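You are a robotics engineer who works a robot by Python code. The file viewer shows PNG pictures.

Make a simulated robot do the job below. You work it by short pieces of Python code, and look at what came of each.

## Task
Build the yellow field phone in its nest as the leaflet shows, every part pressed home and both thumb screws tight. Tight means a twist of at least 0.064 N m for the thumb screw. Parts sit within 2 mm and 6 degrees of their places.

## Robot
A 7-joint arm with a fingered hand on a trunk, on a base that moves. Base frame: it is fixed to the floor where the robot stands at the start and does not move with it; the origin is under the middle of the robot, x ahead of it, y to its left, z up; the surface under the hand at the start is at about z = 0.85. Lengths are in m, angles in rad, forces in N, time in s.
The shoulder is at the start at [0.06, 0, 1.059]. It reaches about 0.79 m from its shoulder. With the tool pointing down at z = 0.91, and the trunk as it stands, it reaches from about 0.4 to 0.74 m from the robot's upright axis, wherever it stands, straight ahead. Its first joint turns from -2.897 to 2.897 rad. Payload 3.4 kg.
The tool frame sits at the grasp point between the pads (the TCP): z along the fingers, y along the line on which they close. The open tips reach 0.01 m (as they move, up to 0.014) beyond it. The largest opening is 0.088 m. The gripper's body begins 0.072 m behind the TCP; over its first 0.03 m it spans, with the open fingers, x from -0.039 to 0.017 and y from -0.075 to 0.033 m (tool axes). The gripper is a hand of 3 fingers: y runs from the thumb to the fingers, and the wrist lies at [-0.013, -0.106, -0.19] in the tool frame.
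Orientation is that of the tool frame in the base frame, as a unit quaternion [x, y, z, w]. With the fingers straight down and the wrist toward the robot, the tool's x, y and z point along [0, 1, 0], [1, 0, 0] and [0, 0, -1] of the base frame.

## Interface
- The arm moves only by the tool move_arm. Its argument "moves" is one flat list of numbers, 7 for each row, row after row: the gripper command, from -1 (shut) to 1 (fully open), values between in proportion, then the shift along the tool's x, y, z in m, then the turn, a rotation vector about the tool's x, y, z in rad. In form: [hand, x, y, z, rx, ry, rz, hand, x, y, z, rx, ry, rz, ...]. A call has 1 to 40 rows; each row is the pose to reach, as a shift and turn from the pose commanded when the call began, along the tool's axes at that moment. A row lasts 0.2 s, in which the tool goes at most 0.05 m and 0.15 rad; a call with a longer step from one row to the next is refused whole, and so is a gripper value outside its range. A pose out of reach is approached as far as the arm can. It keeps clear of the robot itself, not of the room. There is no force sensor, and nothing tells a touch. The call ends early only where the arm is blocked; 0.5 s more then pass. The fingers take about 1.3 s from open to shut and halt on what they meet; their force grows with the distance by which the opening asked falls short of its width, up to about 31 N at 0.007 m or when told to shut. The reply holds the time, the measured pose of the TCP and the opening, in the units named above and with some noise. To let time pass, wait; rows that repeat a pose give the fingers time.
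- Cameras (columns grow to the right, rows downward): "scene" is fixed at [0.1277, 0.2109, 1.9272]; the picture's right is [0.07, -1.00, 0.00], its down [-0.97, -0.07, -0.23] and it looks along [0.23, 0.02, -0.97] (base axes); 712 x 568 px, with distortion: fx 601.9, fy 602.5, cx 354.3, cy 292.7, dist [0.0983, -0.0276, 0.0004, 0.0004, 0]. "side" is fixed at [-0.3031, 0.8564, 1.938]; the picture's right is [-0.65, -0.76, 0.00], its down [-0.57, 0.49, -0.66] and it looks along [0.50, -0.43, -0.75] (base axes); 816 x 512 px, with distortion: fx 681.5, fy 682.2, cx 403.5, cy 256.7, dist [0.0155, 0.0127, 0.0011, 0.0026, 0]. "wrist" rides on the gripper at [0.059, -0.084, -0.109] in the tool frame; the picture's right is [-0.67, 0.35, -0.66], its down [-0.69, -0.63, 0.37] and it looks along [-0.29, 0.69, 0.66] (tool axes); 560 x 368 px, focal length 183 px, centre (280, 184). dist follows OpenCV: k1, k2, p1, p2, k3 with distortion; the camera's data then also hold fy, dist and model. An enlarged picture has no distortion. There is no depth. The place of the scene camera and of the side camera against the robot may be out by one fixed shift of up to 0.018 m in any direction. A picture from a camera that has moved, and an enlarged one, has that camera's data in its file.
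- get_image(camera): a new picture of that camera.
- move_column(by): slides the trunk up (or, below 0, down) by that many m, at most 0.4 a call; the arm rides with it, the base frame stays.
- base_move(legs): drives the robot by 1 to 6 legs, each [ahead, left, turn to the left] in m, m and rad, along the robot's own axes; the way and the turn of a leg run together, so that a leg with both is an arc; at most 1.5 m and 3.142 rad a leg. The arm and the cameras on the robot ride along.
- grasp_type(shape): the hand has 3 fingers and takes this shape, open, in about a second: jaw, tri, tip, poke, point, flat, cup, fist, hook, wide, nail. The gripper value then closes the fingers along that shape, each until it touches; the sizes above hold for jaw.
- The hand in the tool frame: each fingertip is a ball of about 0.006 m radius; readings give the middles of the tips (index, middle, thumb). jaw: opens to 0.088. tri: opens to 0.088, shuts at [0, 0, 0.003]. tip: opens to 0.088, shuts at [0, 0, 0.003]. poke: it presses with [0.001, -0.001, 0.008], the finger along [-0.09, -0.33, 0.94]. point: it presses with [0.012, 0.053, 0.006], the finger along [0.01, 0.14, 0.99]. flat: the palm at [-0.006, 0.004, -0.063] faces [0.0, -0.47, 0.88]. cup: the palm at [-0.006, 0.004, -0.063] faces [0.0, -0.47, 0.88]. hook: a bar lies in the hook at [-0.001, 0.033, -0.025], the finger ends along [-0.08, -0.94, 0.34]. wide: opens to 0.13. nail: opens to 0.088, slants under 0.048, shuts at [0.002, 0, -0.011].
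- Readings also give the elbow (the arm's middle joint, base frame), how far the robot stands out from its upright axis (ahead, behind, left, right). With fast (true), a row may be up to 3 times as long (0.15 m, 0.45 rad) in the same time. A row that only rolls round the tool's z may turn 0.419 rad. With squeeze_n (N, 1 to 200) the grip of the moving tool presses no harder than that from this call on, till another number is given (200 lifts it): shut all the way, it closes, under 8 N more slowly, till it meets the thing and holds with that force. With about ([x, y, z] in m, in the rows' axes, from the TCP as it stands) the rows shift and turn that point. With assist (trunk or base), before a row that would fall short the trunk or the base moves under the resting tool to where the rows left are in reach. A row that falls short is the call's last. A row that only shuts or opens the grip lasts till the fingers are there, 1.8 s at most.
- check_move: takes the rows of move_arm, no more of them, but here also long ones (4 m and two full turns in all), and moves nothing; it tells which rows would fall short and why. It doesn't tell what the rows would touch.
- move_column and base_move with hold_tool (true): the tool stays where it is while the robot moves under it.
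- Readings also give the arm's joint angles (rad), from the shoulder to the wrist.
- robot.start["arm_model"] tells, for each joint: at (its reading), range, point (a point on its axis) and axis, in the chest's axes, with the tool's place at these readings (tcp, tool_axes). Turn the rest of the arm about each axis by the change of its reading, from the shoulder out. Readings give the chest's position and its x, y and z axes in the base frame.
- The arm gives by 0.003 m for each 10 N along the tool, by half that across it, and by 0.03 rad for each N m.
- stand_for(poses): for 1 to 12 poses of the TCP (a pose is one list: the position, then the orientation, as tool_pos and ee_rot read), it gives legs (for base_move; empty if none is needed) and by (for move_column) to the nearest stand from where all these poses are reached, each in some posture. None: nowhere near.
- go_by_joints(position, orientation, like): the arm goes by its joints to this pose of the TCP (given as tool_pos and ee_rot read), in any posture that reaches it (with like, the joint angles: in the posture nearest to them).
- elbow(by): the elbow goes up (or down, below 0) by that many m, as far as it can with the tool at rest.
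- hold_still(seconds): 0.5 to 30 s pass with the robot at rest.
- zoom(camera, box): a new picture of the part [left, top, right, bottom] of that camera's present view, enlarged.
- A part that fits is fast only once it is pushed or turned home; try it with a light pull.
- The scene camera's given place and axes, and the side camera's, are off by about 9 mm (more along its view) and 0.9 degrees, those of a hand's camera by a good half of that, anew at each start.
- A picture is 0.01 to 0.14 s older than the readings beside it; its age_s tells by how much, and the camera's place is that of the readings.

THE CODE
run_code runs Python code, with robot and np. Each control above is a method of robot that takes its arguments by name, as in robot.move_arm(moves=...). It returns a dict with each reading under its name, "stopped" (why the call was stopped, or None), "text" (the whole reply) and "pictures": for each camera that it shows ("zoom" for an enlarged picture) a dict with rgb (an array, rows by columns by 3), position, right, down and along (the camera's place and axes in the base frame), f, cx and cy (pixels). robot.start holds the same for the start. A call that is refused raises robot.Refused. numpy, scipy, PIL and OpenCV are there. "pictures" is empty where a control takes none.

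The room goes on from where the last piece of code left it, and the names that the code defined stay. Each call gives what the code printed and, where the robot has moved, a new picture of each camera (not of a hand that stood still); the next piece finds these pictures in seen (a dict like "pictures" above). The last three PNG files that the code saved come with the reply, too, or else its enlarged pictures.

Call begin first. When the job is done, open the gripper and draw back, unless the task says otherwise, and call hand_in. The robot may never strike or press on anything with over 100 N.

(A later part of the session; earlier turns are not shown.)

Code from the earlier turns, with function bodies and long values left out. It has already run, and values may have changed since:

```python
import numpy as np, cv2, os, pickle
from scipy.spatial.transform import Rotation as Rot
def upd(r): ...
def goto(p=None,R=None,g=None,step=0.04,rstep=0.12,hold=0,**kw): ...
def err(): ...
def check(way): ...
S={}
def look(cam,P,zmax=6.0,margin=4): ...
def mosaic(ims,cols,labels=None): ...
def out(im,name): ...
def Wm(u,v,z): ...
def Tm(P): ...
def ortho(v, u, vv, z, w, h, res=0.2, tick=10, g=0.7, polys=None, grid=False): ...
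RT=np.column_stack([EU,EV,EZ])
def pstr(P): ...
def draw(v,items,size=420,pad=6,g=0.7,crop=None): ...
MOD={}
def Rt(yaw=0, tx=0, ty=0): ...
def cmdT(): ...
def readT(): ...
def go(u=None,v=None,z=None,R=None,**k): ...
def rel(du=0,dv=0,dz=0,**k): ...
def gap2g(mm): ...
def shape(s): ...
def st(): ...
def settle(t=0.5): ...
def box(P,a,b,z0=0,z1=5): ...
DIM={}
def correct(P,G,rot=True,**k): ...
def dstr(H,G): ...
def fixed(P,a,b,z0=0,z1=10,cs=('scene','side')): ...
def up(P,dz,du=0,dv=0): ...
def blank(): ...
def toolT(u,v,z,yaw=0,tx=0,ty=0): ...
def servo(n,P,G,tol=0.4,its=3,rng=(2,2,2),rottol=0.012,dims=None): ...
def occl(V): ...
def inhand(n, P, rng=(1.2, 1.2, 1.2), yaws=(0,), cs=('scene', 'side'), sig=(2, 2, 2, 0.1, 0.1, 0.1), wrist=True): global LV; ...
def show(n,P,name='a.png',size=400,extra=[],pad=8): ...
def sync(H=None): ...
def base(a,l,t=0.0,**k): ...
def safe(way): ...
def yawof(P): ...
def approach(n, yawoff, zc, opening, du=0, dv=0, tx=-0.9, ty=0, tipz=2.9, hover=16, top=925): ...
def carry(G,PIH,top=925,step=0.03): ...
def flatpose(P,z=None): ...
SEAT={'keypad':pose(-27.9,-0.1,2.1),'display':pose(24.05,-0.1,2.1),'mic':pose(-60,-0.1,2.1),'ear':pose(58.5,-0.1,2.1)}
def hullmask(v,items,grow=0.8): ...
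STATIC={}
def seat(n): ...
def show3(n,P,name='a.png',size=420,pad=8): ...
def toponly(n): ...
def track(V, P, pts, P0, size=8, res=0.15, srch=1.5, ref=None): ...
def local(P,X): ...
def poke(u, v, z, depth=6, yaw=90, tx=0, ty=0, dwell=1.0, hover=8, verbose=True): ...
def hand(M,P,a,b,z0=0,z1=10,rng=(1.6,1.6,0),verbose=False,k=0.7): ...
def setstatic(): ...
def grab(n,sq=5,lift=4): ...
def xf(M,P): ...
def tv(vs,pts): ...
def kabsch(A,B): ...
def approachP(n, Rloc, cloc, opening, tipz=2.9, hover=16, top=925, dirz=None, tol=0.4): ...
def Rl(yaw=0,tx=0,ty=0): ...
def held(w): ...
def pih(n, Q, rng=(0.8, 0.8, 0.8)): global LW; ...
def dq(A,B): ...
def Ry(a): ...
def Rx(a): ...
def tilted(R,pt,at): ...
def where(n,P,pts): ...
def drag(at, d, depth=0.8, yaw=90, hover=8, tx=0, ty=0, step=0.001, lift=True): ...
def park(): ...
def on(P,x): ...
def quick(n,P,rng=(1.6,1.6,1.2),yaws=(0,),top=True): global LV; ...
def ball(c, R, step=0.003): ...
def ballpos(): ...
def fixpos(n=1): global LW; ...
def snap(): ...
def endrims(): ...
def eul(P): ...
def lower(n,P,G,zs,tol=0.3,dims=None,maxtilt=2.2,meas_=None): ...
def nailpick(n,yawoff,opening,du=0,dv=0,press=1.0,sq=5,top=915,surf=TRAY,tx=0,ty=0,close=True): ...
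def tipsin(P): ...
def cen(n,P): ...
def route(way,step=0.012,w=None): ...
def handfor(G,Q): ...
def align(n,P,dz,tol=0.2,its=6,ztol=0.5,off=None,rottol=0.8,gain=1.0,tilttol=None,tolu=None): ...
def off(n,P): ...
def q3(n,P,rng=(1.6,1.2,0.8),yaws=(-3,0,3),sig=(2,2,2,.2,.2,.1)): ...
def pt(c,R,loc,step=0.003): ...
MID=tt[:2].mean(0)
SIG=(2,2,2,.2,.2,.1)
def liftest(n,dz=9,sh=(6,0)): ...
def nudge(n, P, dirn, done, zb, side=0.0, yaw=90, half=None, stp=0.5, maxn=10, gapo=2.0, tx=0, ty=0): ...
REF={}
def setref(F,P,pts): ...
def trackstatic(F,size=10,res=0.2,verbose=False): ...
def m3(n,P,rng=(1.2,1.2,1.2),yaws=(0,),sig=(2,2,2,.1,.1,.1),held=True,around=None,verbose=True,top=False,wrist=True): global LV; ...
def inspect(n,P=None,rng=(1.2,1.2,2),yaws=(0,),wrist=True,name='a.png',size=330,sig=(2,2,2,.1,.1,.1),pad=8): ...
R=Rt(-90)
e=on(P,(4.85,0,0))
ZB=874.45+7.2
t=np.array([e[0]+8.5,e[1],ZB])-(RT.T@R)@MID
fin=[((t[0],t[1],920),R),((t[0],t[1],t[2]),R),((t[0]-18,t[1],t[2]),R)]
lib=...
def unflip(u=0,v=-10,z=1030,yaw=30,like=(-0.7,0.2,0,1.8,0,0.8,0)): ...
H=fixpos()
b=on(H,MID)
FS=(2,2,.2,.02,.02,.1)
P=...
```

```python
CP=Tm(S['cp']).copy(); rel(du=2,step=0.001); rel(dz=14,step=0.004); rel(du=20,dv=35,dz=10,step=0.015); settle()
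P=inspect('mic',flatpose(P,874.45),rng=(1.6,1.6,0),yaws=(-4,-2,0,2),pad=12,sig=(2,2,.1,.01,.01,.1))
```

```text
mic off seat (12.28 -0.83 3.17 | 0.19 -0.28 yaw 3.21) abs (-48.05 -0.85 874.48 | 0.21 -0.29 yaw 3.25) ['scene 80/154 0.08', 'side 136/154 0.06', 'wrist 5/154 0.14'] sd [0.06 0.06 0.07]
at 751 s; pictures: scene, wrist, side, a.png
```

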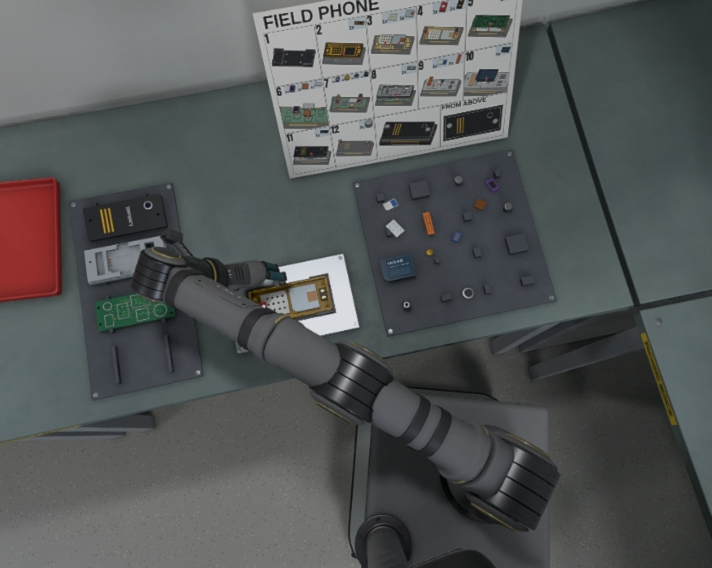

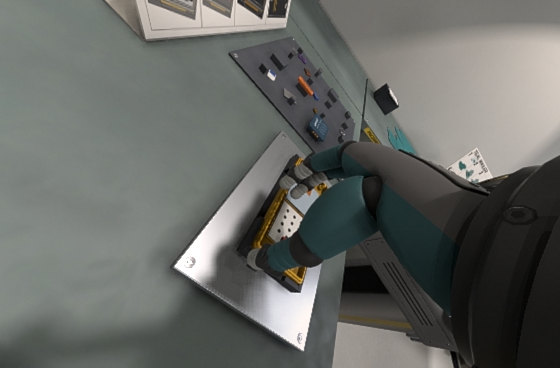

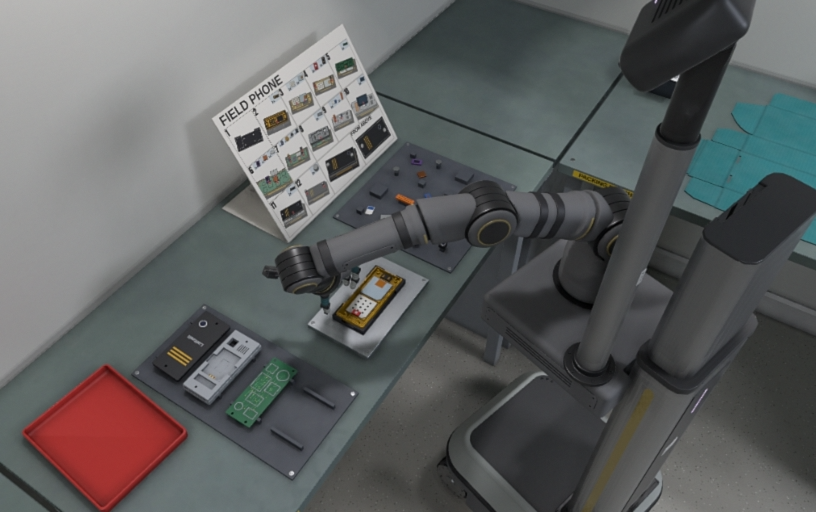

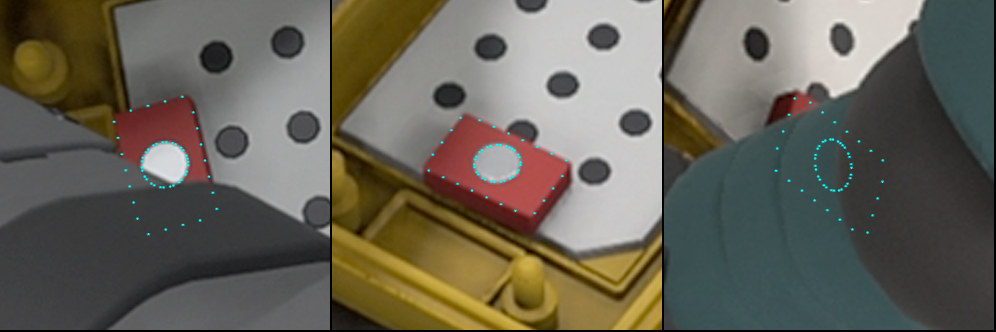

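```python
src=open('/workdir/lib9.py').read().replace("P=q3(n,P,rng=(0.8,0.8,0.4),yaws=(-2,0,2),sig=(2,2,.3,.03,.03,.1))","P=m3(n,flatpose(P,z0),rng=(0.8,0.8,0),yaws=(-2,0,2),sig=(2,2,.02,.002,.002,.1),top=True)").replace("d=np.array([*dirn,0.]);","z0=P[1][2]; d=np.array([*dirn,0.]);")
open('/workdir/lib9.py','w').write(src); _r=dict(REF); exec(src); REF.update(_r)
shape('poke')
P=nudge('mic',flatpose(P,874.45),(0,1),lambda P: off('mic',P)[1][1]>-0.22,874.45+7.1,side=2.0,stp=0.4,yaw=-90)
shape('tri'); goto(g=gap2g(60),hold=1); R=Rt(-93.5); e=on(P,(4.85,0,0)); e[1]=P[1][1]
pt((e[0]+8.5,e[1],900),R,MID,0.01); pt((e[0]+8.5,e[1],ZB+2),R,MID); settle()
H=fixpos(); b=on(H,MID); print(b.round(2),dstr(H,readT())); rel(e[0]+6.8-b[0],e[1]-b[1]-0.3,ZB-b[2],step=0.001); settle()
FS=(2,2,.02,.002,.002,.1)
for k in range(4):
    rel(du=-0.9,step=0.001); settle(); P=m3('mic',flatpose(P,874.45),rng=(1.6,0.8,0),yaws=(-3,0,3),sig=FS,top=True); print('  balls',on(LV[2].H,MID).round(1))
    if off('mic',P)[1][0]<11: break
show3('mic',P,pad=12,size=330)
```

```text
mic off seat (12.60 -0.80 3.15 | -0.00 -0.01 yaw 2.72) abs (-47.72 -0.74 874.45 | -0.00 -0.01 yaw 2.70) ['scene 0/138 9.00', 'side 7/142 0.23', 'wrist 99/154 0.10'] sd [0.05 0.05 0.02]
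mic off seat (12.55 -0.87 3.15 | -0.01 -0.02 yaw 2.56) abs (-47.77 -0.79 874.45 | -0.01 -0.02 yaw 2.52) ['scene 0/133 9.00', 'side 1/137 0.32', 'wrist 93/145 0.10'] sd [0.05 0.06 0.02]
mic off seat (12.52 -0.85 3.15 | -0.01 -0.02 yaw 2.54) abs (-47.79 -0.78 874.45 | -0.01 -0.02 yaw 2.53) ['scene 0/135 9.00', 'side 4/137 0.26', 'wrist 101/144 0.10'] sd [0.05 0.06 0.02]
mic off seat (12.49 -0.92 3.15 | -0.01 -0.02 yaw 2.72) abs (-47.87 -0.88 874.45 | -0.01 -0.02 yaw 2.64) ['scene 0/131 9.00', 'side 12/116 0.27', 'wrist 93/142 0.11'] sd [0.05 0.06 0.02]
mic off seat (12.47 -0.91 3.15 | -0.01 -0.02 yaw 2.38) abs (-47.85 -0.84 874.45 | -0.01 -0.02 yaw 2.37) ['scene 0/132 9.00', 'side 2/118 0.35', 'wrist 90/142 0.12'] sd [0.06 0.06 0.02]
mic off seat (12.53 0.23 3.15 | -0.00 -0.02 yaw 1.75) abs (-47.80 0.32 874.45 | -0.00 -0.02 yaw 1.67) ['scene 0/132 9.00', 'side 5/139 0.30', 'wrist 95/154 0.12'] sd [0.06 0.05 0.02]
[-33.43   0.39 883.93] d=[1.43 0.96 0.59] rot(mrad)=[ 1.   2.7 -1. ]
mic off seat (12.11 0.18 3.15 | 0.02 -0.03 yaw 2.14) abs (-48.34 0.15 874.45 | 0.02 -0.03 yaw 2.23) ['scene 45/143 0.10', 'side 66/154 0.16', 'wrist 74/154 0.17'] sd [0.04 0.04 0.02]
  balls [-36.9   0.3 882. ]
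mic off seat (10.92 -0.08 3.16 | 0.02 -0.02 yaw -0.76) abs (-49.51 -0.10 874.46 | 0.02 -0.02 yaw -0.77) ['scene 41/149 0.10', 'side 58/154 0.19', 'wrist 71/154 0.16'] sd [0.04 0.04 0.02]
  balls [-38.2   0.3 882.5]
at 775 s; pictures: scene, wrist, side, a.png
```

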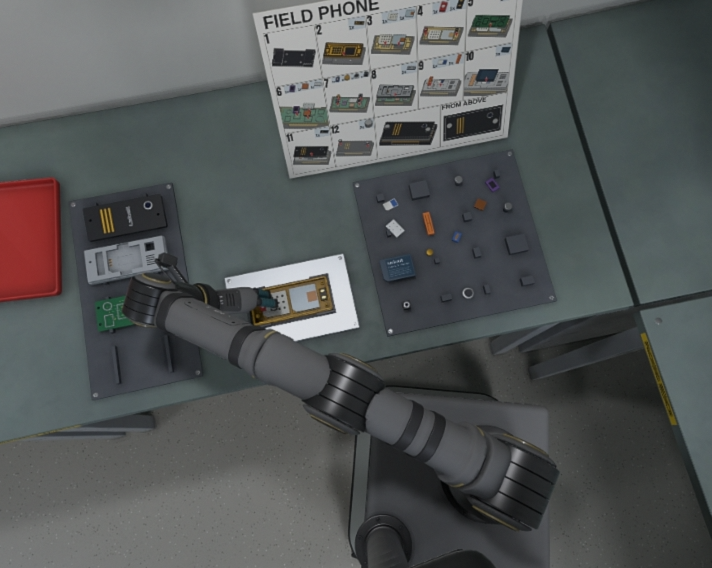

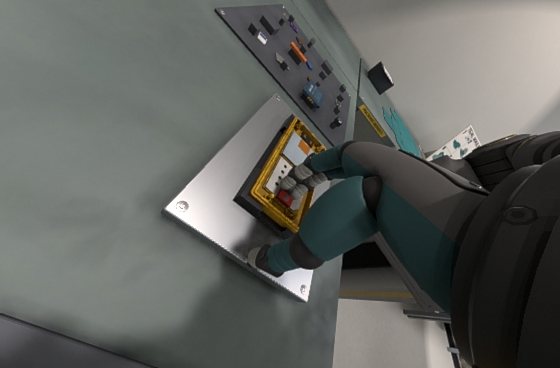

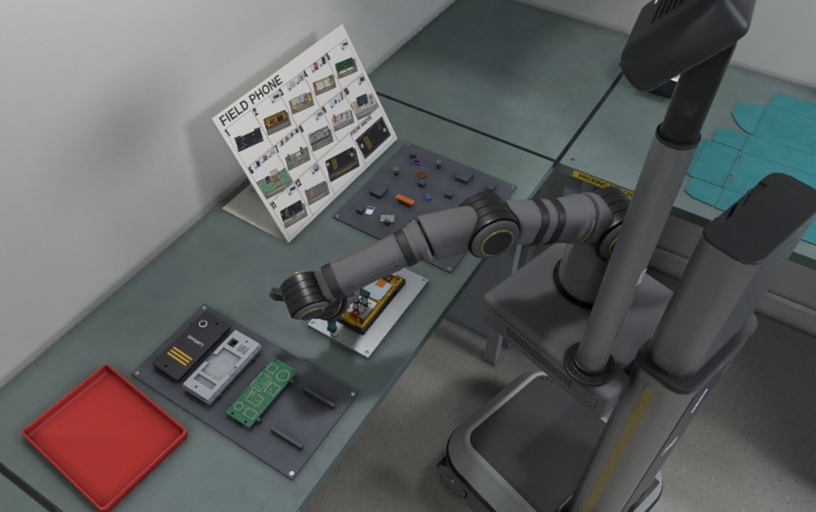

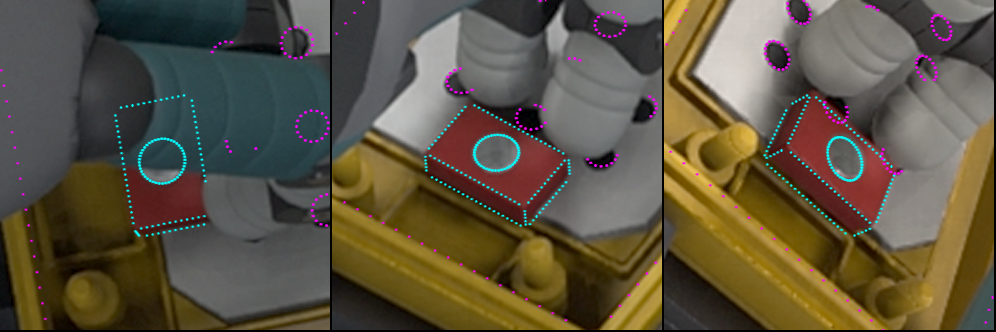

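```python
c=on(cmdT(),MID); R=Rt(-92.3); pt(c+[-1.2,0,-0.3],R,MID,0.001); rel(du=-2.3,step=0.001); settle(1.0)
def peek(n,w_=40,name='a.png'):
    b=box(seat(n),w_,w_,0,6); vs=[look(c_,b) for c_ in('side','wrist')]
    out(mosaic([draw(v,[(MOD[n][:1],seat(n))],size=400,pad=2,crop=[Tm(x) for x in b]) for v in vs],2),name)
peek('mic',26); print(on(fixpos(),MID))
```

```text
[-40.7571   0.6915 882.2833]
at 778 s; pictures: scene, wrist, side, a.png
```

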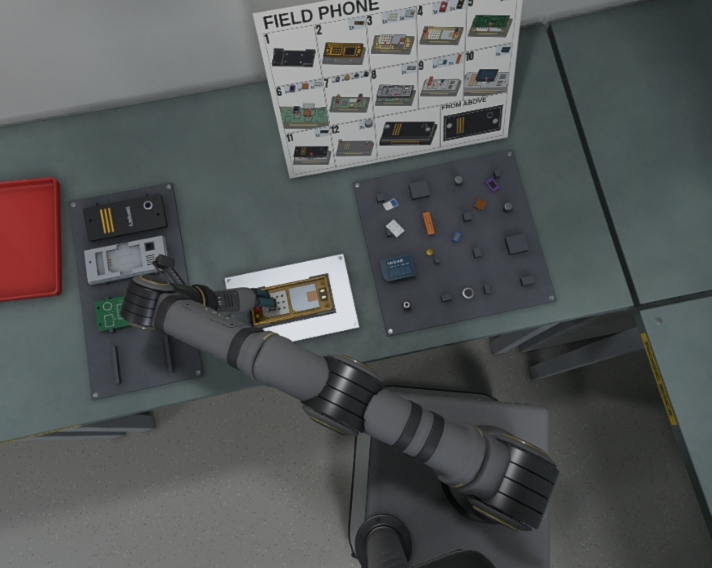

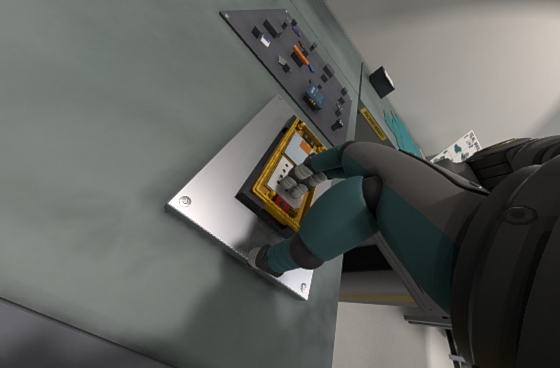

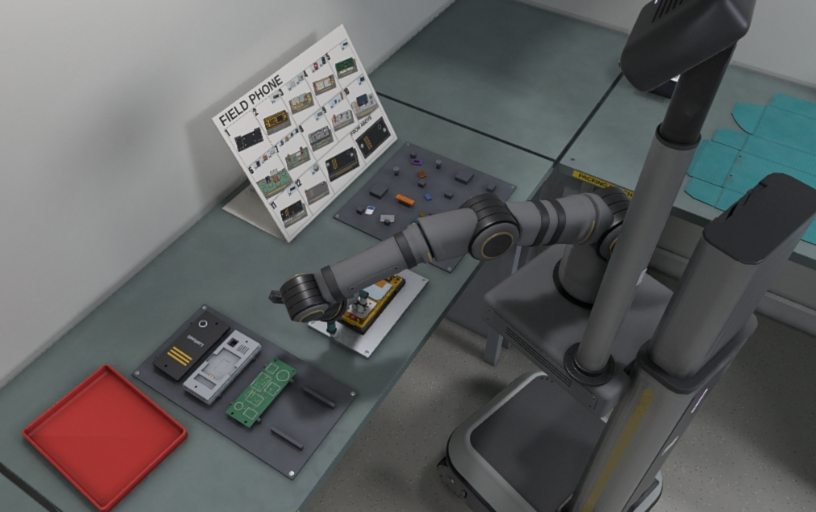

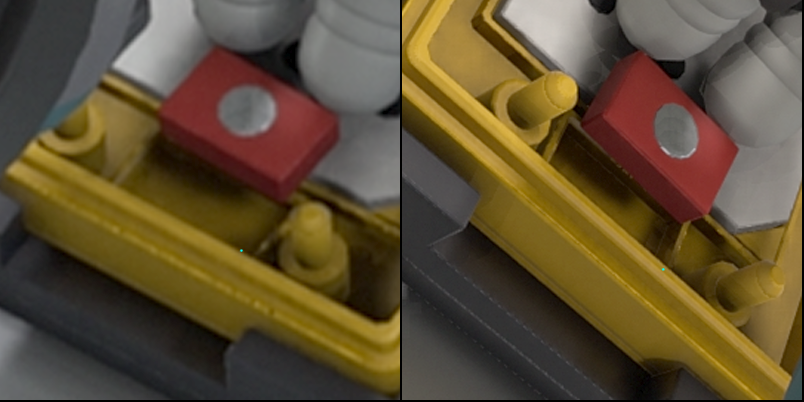

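```python
ims=[]
def snap(n,w_=26,cam='wrist'):
    b=box(seat(n),w_,w_,0,6); v=look(cam,b); ims.append(draw(v,[(MOD[n][:1],seat(n))],size=300,pad=2,crop=[Tm(x) for x in b]))
rel(du=-3,dv=-0.3,dz=-0.3,step=0.001); settle(); snap('mic')
rel(du=-3,dv=-0.2,step=0.001); settle(); snap('mic'); print(on(fixpos(),MID))
rel(du=-3,dz=-0.4,step=0.001); settle(); snap('mic'); print(on(fixpos(),MID)); st()
snap('mic',cam='side')
out(mosaic(ims,4),'a.png')
```

```text
[-46.512    0.454  881.7852]
[-50.1209   0.3285 882.203 ]
t 785.0 cmd [-87.22   0.86 883.64] read-cmd [-0.7  0.5  1.8] gap 59.2 tips [[6.8, 36.2, 3.3], [-8.3, 36.0, 3.3], [0.0, -36.8, 1.8]]
at 785 s; pictures: scene, wrist, side, a.png
```

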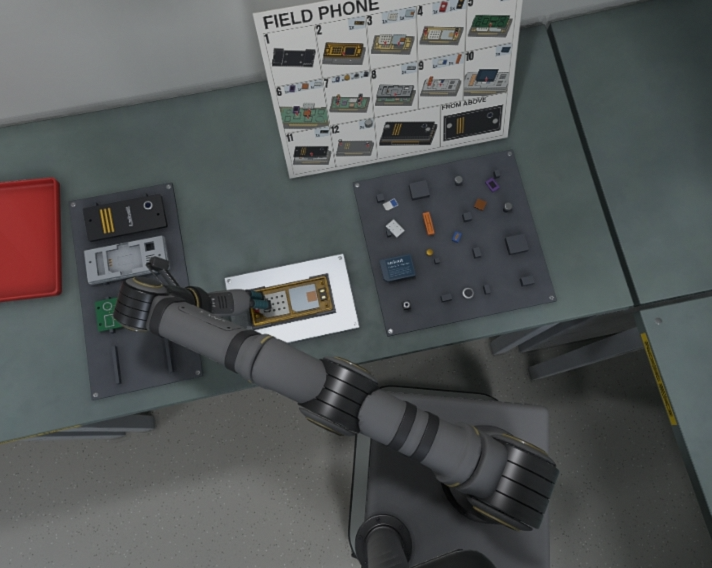

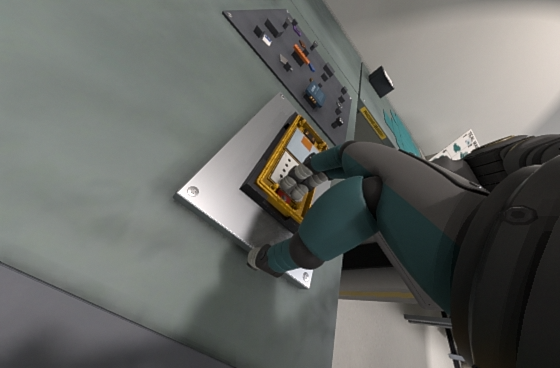

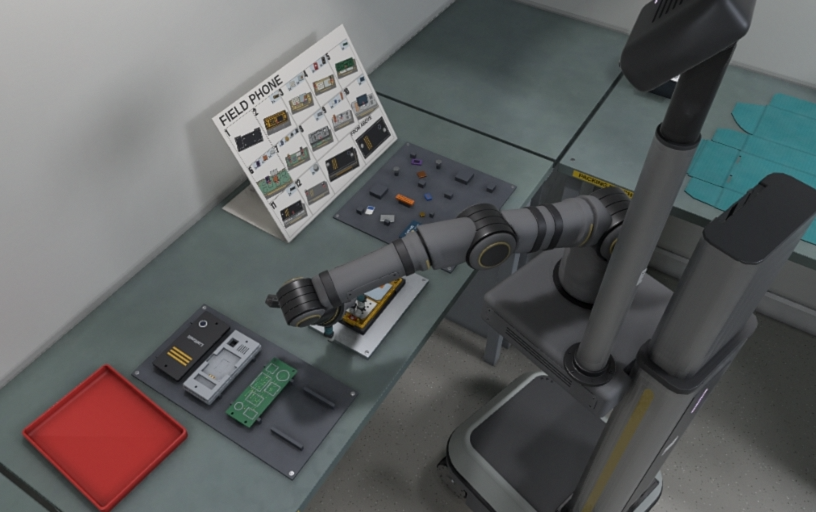

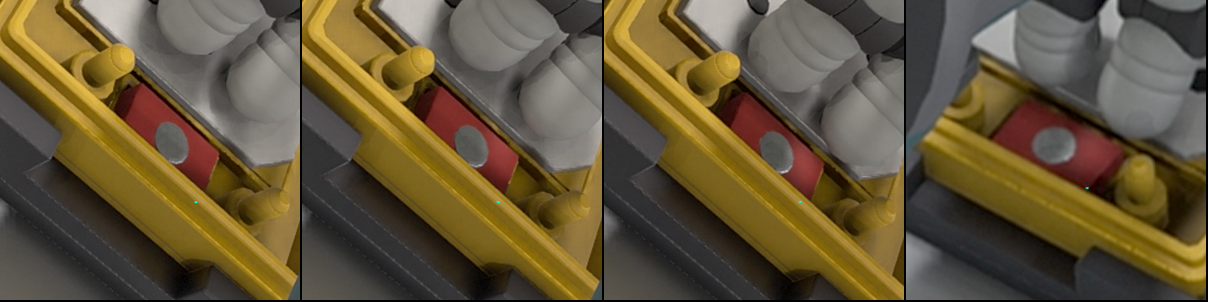

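```python
rel(du=1,dz=20,step=0.004); go(z=930); route([((-40,30,930),Rt(-30)),((-30,45,925),Rt(20)),((-30,45,918),Rt(90))],step=0.025); print(S['r']['joint angles'])
P=inspect('mic',rng=(1.6,1.2,1.2),yaws=(-3,0,3),pad=8,sig=SIG,size=400)
```

```text
Traceback (most recent call last):
  File "code92", line 2, in <module>
    rel(du=1,dz=20,step=0.004); go(z=930); route([((-40,30,930),Rt(-30)),((-30,45,925),Rt(20)),((-30,45,918),Rt(90))],step=0.025); print(S['r']['joint angles'])
                                           ~~~~~^^^^^^^^^^^^^^^^^^^^^^^^^^^^^^^^^^^^^^^^^^^^^^^^^^^^^^^^^^^^^^^^^^^^^^^^^^^^^^^^^
RuntimeError: would fall short: row 3 (row 3: joint 6 at its end (1 is at the shoulder); short by 0.004 m and 2.845 rad; another posture of the arm reaches the last pose; with assist the robot looks for a place from which the rows are in reach)
fingertips at the last pose, as now bent (base frame): [[0.378, 0.423, 0.915], [0.392, 0.426, 0.915], [0.406, 0.355, 0.916]]
at 788 s; pictures: scene, wrist, side
```

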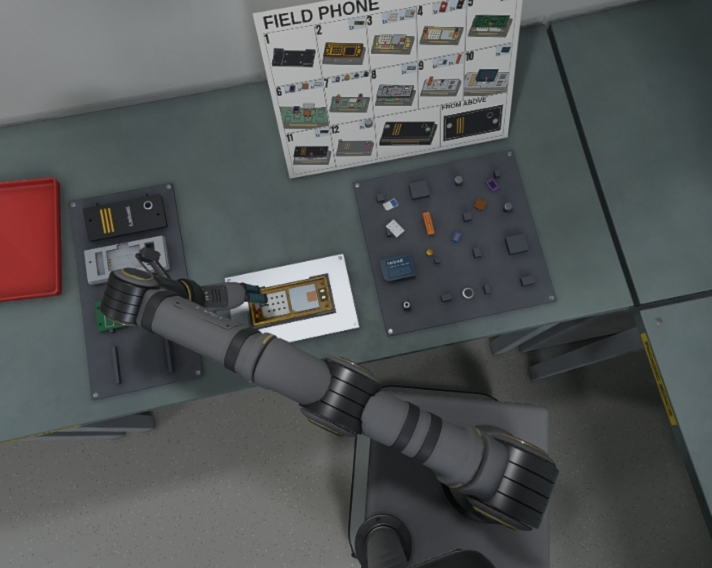

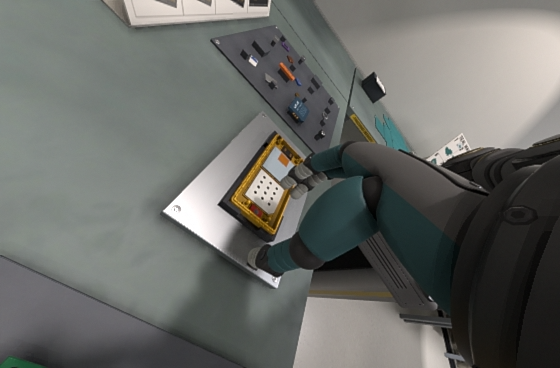

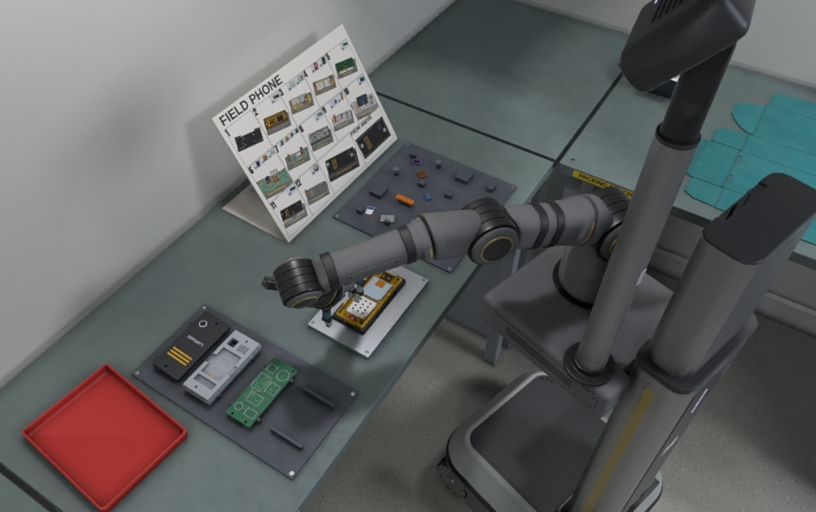

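```python
import inspect as _ins, glob
print(st())
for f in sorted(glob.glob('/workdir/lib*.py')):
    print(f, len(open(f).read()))
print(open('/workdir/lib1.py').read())
```

```text
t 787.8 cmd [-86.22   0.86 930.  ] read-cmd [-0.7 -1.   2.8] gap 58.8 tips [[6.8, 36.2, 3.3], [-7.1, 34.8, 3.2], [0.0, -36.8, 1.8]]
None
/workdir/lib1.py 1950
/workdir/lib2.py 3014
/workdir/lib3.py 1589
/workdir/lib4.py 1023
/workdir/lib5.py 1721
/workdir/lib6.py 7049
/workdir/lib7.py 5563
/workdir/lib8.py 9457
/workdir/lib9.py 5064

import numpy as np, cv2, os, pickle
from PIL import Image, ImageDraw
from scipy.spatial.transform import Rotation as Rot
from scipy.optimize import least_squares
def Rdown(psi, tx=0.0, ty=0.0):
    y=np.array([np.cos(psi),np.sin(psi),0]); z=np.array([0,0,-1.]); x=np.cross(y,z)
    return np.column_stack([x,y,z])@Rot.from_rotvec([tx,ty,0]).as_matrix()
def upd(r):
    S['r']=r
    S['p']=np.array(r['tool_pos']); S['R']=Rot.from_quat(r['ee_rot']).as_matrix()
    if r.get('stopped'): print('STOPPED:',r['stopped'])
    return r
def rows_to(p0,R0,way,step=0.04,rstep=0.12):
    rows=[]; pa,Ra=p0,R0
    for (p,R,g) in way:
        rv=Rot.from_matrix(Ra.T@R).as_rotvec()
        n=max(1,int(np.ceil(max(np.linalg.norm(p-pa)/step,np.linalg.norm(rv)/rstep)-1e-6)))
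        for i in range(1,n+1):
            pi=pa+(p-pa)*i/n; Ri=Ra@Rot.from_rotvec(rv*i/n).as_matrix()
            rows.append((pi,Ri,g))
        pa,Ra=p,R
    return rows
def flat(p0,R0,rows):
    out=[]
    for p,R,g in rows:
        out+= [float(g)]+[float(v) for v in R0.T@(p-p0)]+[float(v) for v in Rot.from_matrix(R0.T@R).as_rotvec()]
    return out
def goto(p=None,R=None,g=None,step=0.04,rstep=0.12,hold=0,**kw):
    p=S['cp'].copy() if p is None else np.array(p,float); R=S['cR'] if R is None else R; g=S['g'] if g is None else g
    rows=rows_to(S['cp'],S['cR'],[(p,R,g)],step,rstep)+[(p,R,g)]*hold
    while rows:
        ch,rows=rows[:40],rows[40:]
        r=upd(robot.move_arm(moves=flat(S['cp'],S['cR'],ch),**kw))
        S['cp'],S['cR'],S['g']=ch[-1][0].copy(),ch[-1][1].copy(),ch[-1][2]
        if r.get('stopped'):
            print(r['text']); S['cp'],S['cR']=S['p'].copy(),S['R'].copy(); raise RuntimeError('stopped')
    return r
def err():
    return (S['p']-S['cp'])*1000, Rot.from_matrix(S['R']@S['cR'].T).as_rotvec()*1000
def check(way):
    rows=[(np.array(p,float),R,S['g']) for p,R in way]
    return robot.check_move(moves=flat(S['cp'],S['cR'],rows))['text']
at 788 s; pictures: none, as the robot has not moved
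```

```python
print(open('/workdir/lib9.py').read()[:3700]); print(sorted(glob.glob('/workdir/pics/*'))[-10:]); print(SEAT.keys(), {k:pstr(v) for k,v in SEAT.items()}); print(DIM); print(STATIC.keys())
```

```text
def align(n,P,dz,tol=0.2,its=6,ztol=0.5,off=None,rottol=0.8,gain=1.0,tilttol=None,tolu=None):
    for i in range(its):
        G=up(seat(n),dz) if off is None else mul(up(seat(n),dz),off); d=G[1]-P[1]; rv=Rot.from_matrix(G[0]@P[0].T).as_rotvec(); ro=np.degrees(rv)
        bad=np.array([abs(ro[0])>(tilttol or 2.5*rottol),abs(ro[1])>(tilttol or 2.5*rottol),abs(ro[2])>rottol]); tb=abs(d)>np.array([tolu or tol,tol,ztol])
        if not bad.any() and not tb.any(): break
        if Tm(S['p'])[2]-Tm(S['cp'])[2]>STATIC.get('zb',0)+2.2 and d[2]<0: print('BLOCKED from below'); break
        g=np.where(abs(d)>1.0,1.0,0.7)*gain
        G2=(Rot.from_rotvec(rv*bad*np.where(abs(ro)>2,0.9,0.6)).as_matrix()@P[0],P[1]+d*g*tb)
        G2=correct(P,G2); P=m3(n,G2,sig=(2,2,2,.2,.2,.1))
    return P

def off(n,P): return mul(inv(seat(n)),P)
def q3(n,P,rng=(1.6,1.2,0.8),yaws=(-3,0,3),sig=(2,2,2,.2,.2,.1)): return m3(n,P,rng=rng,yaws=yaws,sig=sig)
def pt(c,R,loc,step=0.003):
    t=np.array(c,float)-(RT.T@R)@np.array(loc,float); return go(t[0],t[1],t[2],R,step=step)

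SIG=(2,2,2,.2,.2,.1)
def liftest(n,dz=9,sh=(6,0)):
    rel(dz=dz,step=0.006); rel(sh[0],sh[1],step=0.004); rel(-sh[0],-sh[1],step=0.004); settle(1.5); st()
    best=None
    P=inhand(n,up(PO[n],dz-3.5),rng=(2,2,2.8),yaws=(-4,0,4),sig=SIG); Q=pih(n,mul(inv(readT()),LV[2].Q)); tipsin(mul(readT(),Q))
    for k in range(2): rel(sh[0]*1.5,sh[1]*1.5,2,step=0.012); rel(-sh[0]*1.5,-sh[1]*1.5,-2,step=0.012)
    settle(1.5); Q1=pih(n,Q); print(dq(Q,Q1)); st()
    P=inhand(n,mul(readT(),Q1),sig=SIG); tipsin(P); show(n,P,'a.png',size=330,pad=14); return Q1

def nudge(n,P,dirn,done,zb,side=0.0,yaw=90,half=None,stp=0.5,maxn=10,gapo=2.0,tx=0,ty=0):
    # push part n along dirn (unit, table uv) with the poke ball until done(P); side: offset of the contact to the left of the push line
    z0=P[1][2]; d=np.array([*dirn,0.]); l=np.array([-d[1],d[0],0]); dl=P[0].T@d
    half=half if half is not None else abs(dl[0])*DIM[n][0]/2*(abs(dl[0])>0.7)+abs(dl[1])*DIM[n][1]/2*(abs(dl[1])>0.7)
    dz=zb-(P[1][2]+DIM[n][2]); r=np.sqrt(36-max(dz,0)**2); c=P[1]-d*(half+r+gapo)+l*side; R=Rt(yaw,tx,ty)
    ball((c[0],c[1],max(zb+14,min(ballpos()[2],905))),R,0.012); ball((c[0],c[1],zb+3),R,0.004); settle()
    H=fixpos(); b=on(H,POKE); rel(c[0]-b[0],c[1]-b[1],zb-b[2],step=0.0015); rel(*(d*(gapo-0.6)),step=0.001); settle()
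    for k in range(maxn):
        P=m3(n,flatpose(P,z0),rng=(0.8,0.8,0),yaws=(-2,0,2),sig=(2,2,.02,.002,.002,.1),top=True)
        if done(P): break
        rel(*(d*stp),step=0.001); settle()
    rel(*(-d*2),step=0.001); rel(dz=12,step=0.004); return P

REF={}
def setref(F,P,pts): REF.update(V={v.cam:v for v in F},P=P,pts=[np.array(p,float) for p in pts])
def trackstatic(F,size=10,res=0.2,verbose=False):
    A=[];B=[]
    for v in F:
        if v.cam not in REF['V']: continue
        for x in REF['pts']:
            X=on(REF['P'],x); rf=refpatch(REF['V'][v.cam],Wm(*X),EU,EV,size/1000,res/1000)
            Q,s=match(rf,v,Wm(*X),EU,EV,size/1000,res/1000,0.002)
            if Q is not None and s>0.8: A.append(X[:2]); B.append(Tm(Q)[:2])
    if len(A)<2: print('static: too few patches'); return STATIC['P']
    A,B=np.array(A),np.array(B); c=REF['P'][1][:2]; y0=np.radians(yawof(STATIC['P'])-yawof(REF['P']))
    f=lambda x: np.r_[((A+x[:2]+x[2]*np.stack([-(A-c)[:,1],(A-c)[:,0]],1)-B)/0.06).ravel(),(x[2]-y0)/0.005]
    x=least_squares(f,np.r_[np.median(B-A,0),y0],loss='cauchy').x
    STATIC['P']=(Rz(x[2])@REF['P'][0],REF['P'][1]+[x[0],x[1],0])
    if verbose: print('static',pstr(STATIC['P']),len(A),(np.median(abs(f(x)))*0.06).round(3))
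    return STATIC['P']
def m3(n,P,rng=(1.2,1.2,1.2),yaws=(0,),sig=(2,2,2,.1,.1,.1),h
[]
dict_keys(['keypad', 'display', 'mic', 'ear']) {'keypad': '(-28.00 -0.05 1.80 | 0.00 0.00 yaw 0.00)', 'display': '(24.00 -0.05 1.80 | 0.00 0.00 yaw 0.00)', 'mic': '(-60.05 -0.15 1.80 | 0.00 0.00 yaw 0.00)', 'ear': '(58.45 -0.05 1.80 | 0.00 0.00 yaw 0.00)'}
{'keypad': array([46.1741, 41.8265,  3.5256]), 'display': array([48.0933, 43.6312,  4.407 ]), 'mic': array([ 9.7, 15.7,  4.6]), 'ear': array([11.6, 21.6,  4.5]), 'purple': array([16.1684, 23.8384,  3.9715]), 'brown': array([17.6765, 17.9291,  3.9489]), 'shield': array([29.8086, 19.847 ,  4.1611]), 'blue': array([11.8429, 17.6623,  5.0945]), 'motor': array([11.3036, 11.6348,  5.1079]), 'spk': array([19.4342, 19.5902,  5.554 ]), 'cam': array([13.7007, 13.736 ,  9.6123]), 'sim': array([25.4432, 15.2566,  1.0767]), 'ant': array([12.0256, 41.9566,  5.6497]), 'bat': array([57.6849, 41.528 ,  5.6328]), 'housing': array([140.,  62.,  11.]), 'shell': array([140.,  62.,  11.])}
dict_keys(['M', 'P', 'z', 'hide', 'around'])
at 788 s; pictures: none, as the robot has not moved
```

```python
print(S['r']['joint angles'])
Pm=inspect('mic',name='a.png',size=400)
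Pe=inspect('ear',name='b.png',size=400)
F=fixed(STATIC['P'],150,72,0,12)
out(np.vstack([ortho(v,0,0,875,156,76,0.15) for v in F]),'c.png')
```

```text
[-1.215, 1.166, -0.005, 0.515, -0.382, 1.984, 2.473]
mic off seat (0.60 0.16 -0.12 | 1.87 -8.35 yaw -1.01) abs (-60.29 0.04 871.27 | 2.40 -8.33 yaw -0.44) ['scene 45/57 0.09', 'side 96/154 0.09', 'wrist 34/154 0.30'] sd [0.11 0.1  0.09]
ear off seat (-0.42 0.00 0.72 | -0.04 2.83 yaw 0.36) abs (57.33 -0.11 872.02 | -0.04 2.84 yaw 0.27) ['scene 142/232 0.11', 'side 125/232 0.14', 'wrist 133/232 0.10'] sd [0.06 0.03 0.05]
at 788 s; pictures: a.png, b.png, c.png
```

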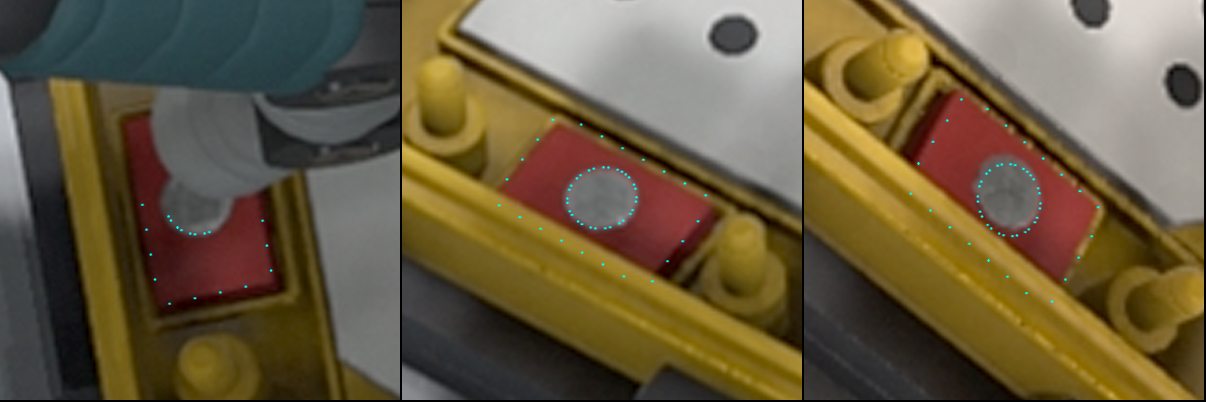

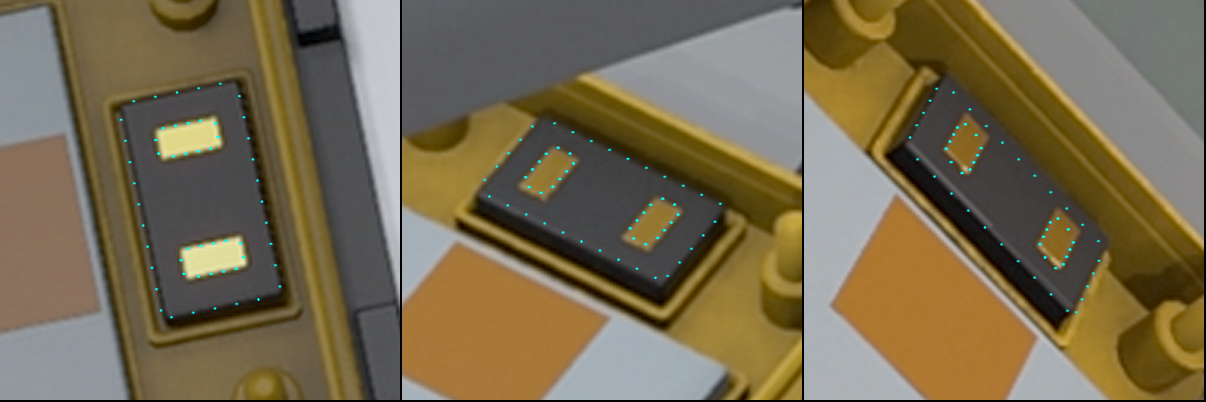

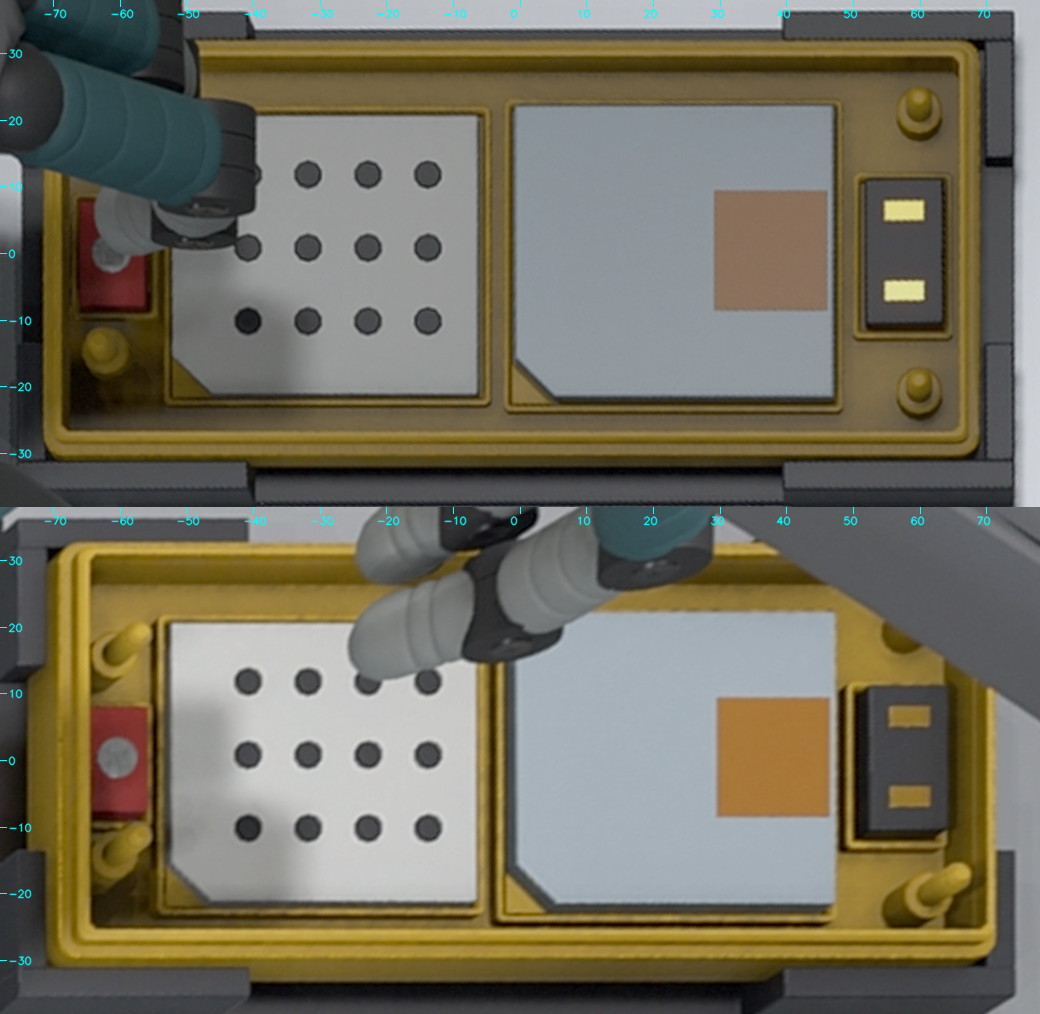

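```python
way=[((-86,0,960),Rt(-92)),((130,30,960),Rt(-60)),((150,40,960),Rt(0)),((150,40,960),Rt(45)),((130,45,960),Rt(90)),((25,48,935),Rt(90))]
print(check([(Wm(*p),R) for p,R in way]))
route(way,step=0.03); shape('poke'); park(); print(S['r']['joint angles']); st()
trackstatic(fixed(STATIC['P'],150,72,0,12),verbose=True)
Pm=inspect('mic',name='a.png',size=400)
Pe=inspect('ear',name='b.png',size=400)
```

```text
would fall short: row 5, 6 (row 5: joint 6, 7 at its end (1 is at the shoulder); short by 0.008 m and 1.641 rad; another posture of the arm reaches the last pose; with assist the robot looks for a place from which the rows are in reach)
fingertips at the last pose, as now bent (base frame): [[0.397, 0.371, 0.932], [0.411, 0.374, 0.932], [0.424, 0.303, 0.933]]
Traceback (most recent call last):
  File "code101", line 3, in <module>
    route(way,step=0.03); shape('poke'); park(); print(S['r']['joint angles']); st()
    ~~~~~^^^^^^^^^^^^^^^
RuntimeError: would fall short: row 5, 6 (row 5: joint 6, 7 at its end (1 is at the shoulder); short by 0.008 m and 1.641 rad; another posture of the arm reaches the last pose; with assist the robot looks for a place from which the rows are in reach)
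fingertips at the last pose, as now bent (base frame): [[0.397, 0.371, 0.932], [0.411, 0.374, 0.932], [0.424, 0.303, 0.933]]
at 788 s; pictures: scene, wrist, side
```

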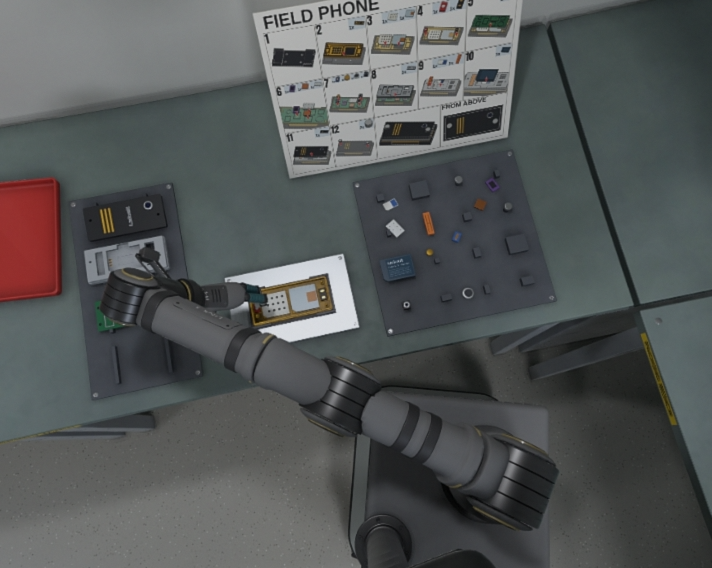

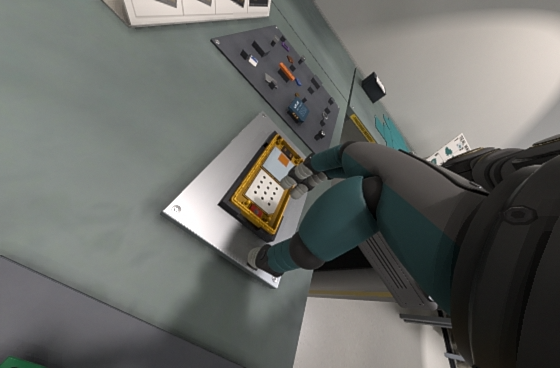

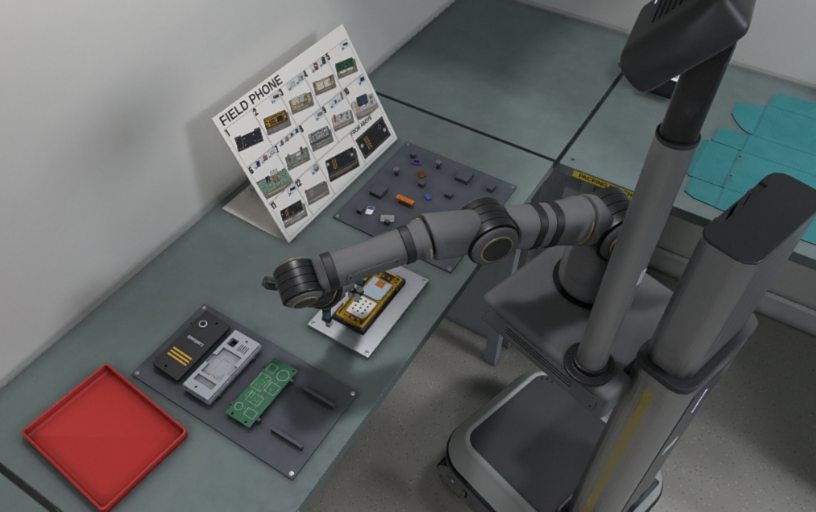

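```python
route([((-86,0,960),Rt(-92)),((130,30,960),Rt(-60)),((150,30,960),Rt(0))],step=0.03); print(S['r']['joint angles'])
for u_,v_ in ((150,30),(150,-20),(220,30),(100,0),(60,30)):
    print(u_,v_,check([(Wm(u_,v_,960),Rt(0)),(Wm(u_,v_,960),Rt(45)),(Wm(u_,v_,960),Rt(90)),(Wm(25,48,935),Rt(90))]).split('\n')[0])
print([(j['range']) for j in robot.start['arm_model']['joints']] if 'joints' in robot.start['arm_model'] else robot.start['arm_model'])
```

```text
[-1.354, -0.054, -0.714, 2.276, -0.71, 0.368, 0.941]
150 30 every row is in reach
150 -20 every row is in reach
220 30 every row is in reach
100 0 every row is in reach
60 30 every row is in reach
{'at': [0.03927, 0.05323, -0.48433, 1.65422, 0.41975, 0.90199, -0.68661], 'range': [[-2.86234, 2.86234], [-1.46608, 2.05949], [-2.56563, 2.56563], [0.03491, 2.56563], [-2.86234, 2.86234], [-2.00713, 2.00713], [-3.00197, 3.00197]], 'point': [[0.0604, -0.0003, -0.1532], [0.0604, -0.0003, 0.0003], [0.0646, -0.0005, 0.0783], [0.104, -0.0181, 0.2587], [0.1935, -0.0691, 0.2796], [0.3746, -0.1743, 0.252], [0.4167, -0.1743, 0.1961]], 'axis': [[-0.0004, 0.0003, -1.0], [0.0393, 0.9992, 0.0003], [0.0537, -0.0024, 0.9986], [0.4993, 0.8661, -0.0247], [0.8573, -0.498, -0.1307], [0.5071, 0.7729, 0.3813], [0.6013, -0.0003, -0.799]], 'slides': [False, False, False, False, False, False, False], 'tcp': [0.4804, -0.1616, 0.0622], 'tool_axes': [[0.0008, 1.0, 0.0002], [1.0, -0.0008, -0.0007], [-0.0007, 0.0002, -1.0]]}
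at 795 s; pictures: scene, wrist, side
```

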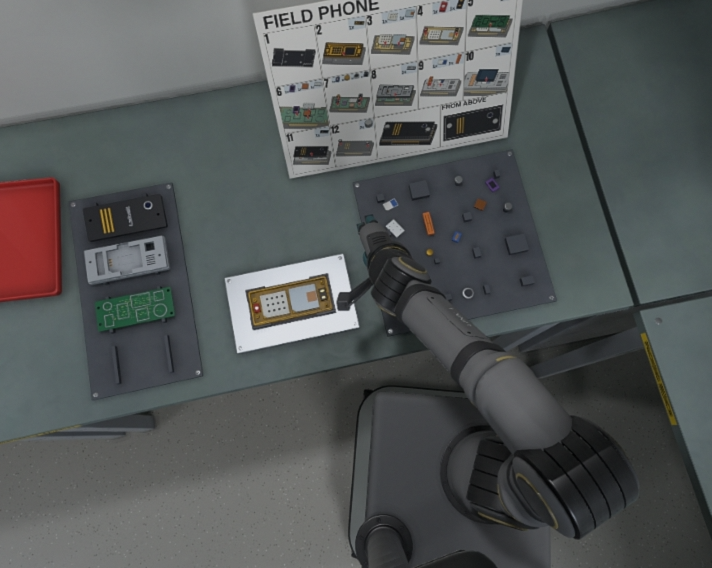

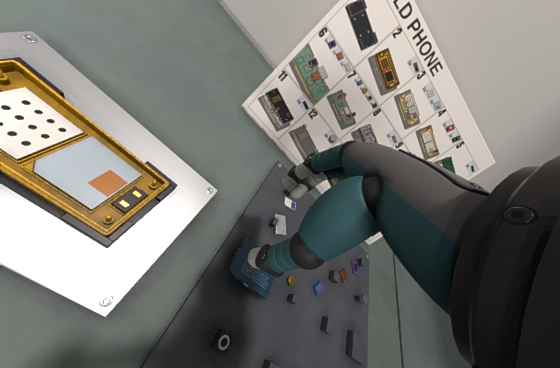

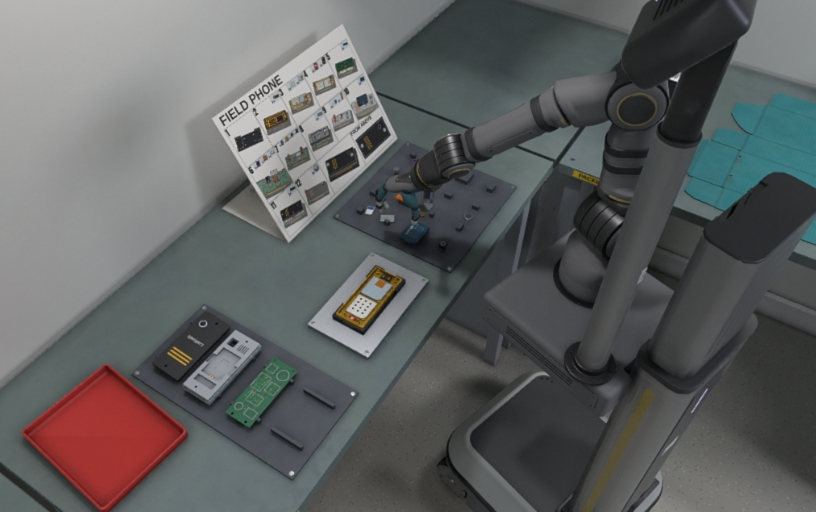

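```python
route([((150,30,960),Rt(45)),((150,30,960),Rt(90)),((25,48,935),Rt(90))],step=0.03); shape('poke'); park(); print(S['r']['joint angles']); st()
trackstatic(fixed(STATIC['P'],150,72,0,12),verbose=True)
Pm=inspect('mic',name='a.png',size=400)
Pe=inspect('ear',name='b.png',size=400)
```

```text
[-2.859, -0.941, -1.869, 1.665, -0.403, 0.819, -0.951]
t 805.8 cmd [ 25.  48. 935.] read-cmd [-2.5  0.7 -0.7] gap 0.0 tips [[1.7, 0.9, 2.9], [-7.1, -3.4, -38.8], [5.5, -2.1, -34.4]]
static (-0.78 0.01 869.50 | 0.00 0.00 yaw -0.02) 16 0.006
mic off seat (-0.28 0.41 -0.72 | 2.51 1.41 yaw -2.37) abs (-61.08 0.31 870.59 | 2.83 1.39 yaw -2.63) ['scene 77/154 0.15', 'side 78/154 0.12', 'wrist 96/154 0.08'] sd [0.07 0.08 0.05]
ear off seat (0.48 0.20 -0.42 | -0.19 -1.56 yaw 0.20) abs (58.23 0.19 870.88 | -0.16 -1.69 yaw 0.20) ['scene 130/232 0.11', 'side 136/232 0.11', 'wrist 79/232 0.22'] sd [0.07 0.05 0.06]
at 806 s; pictures: scene, wrist, side, a.png, b.png
```

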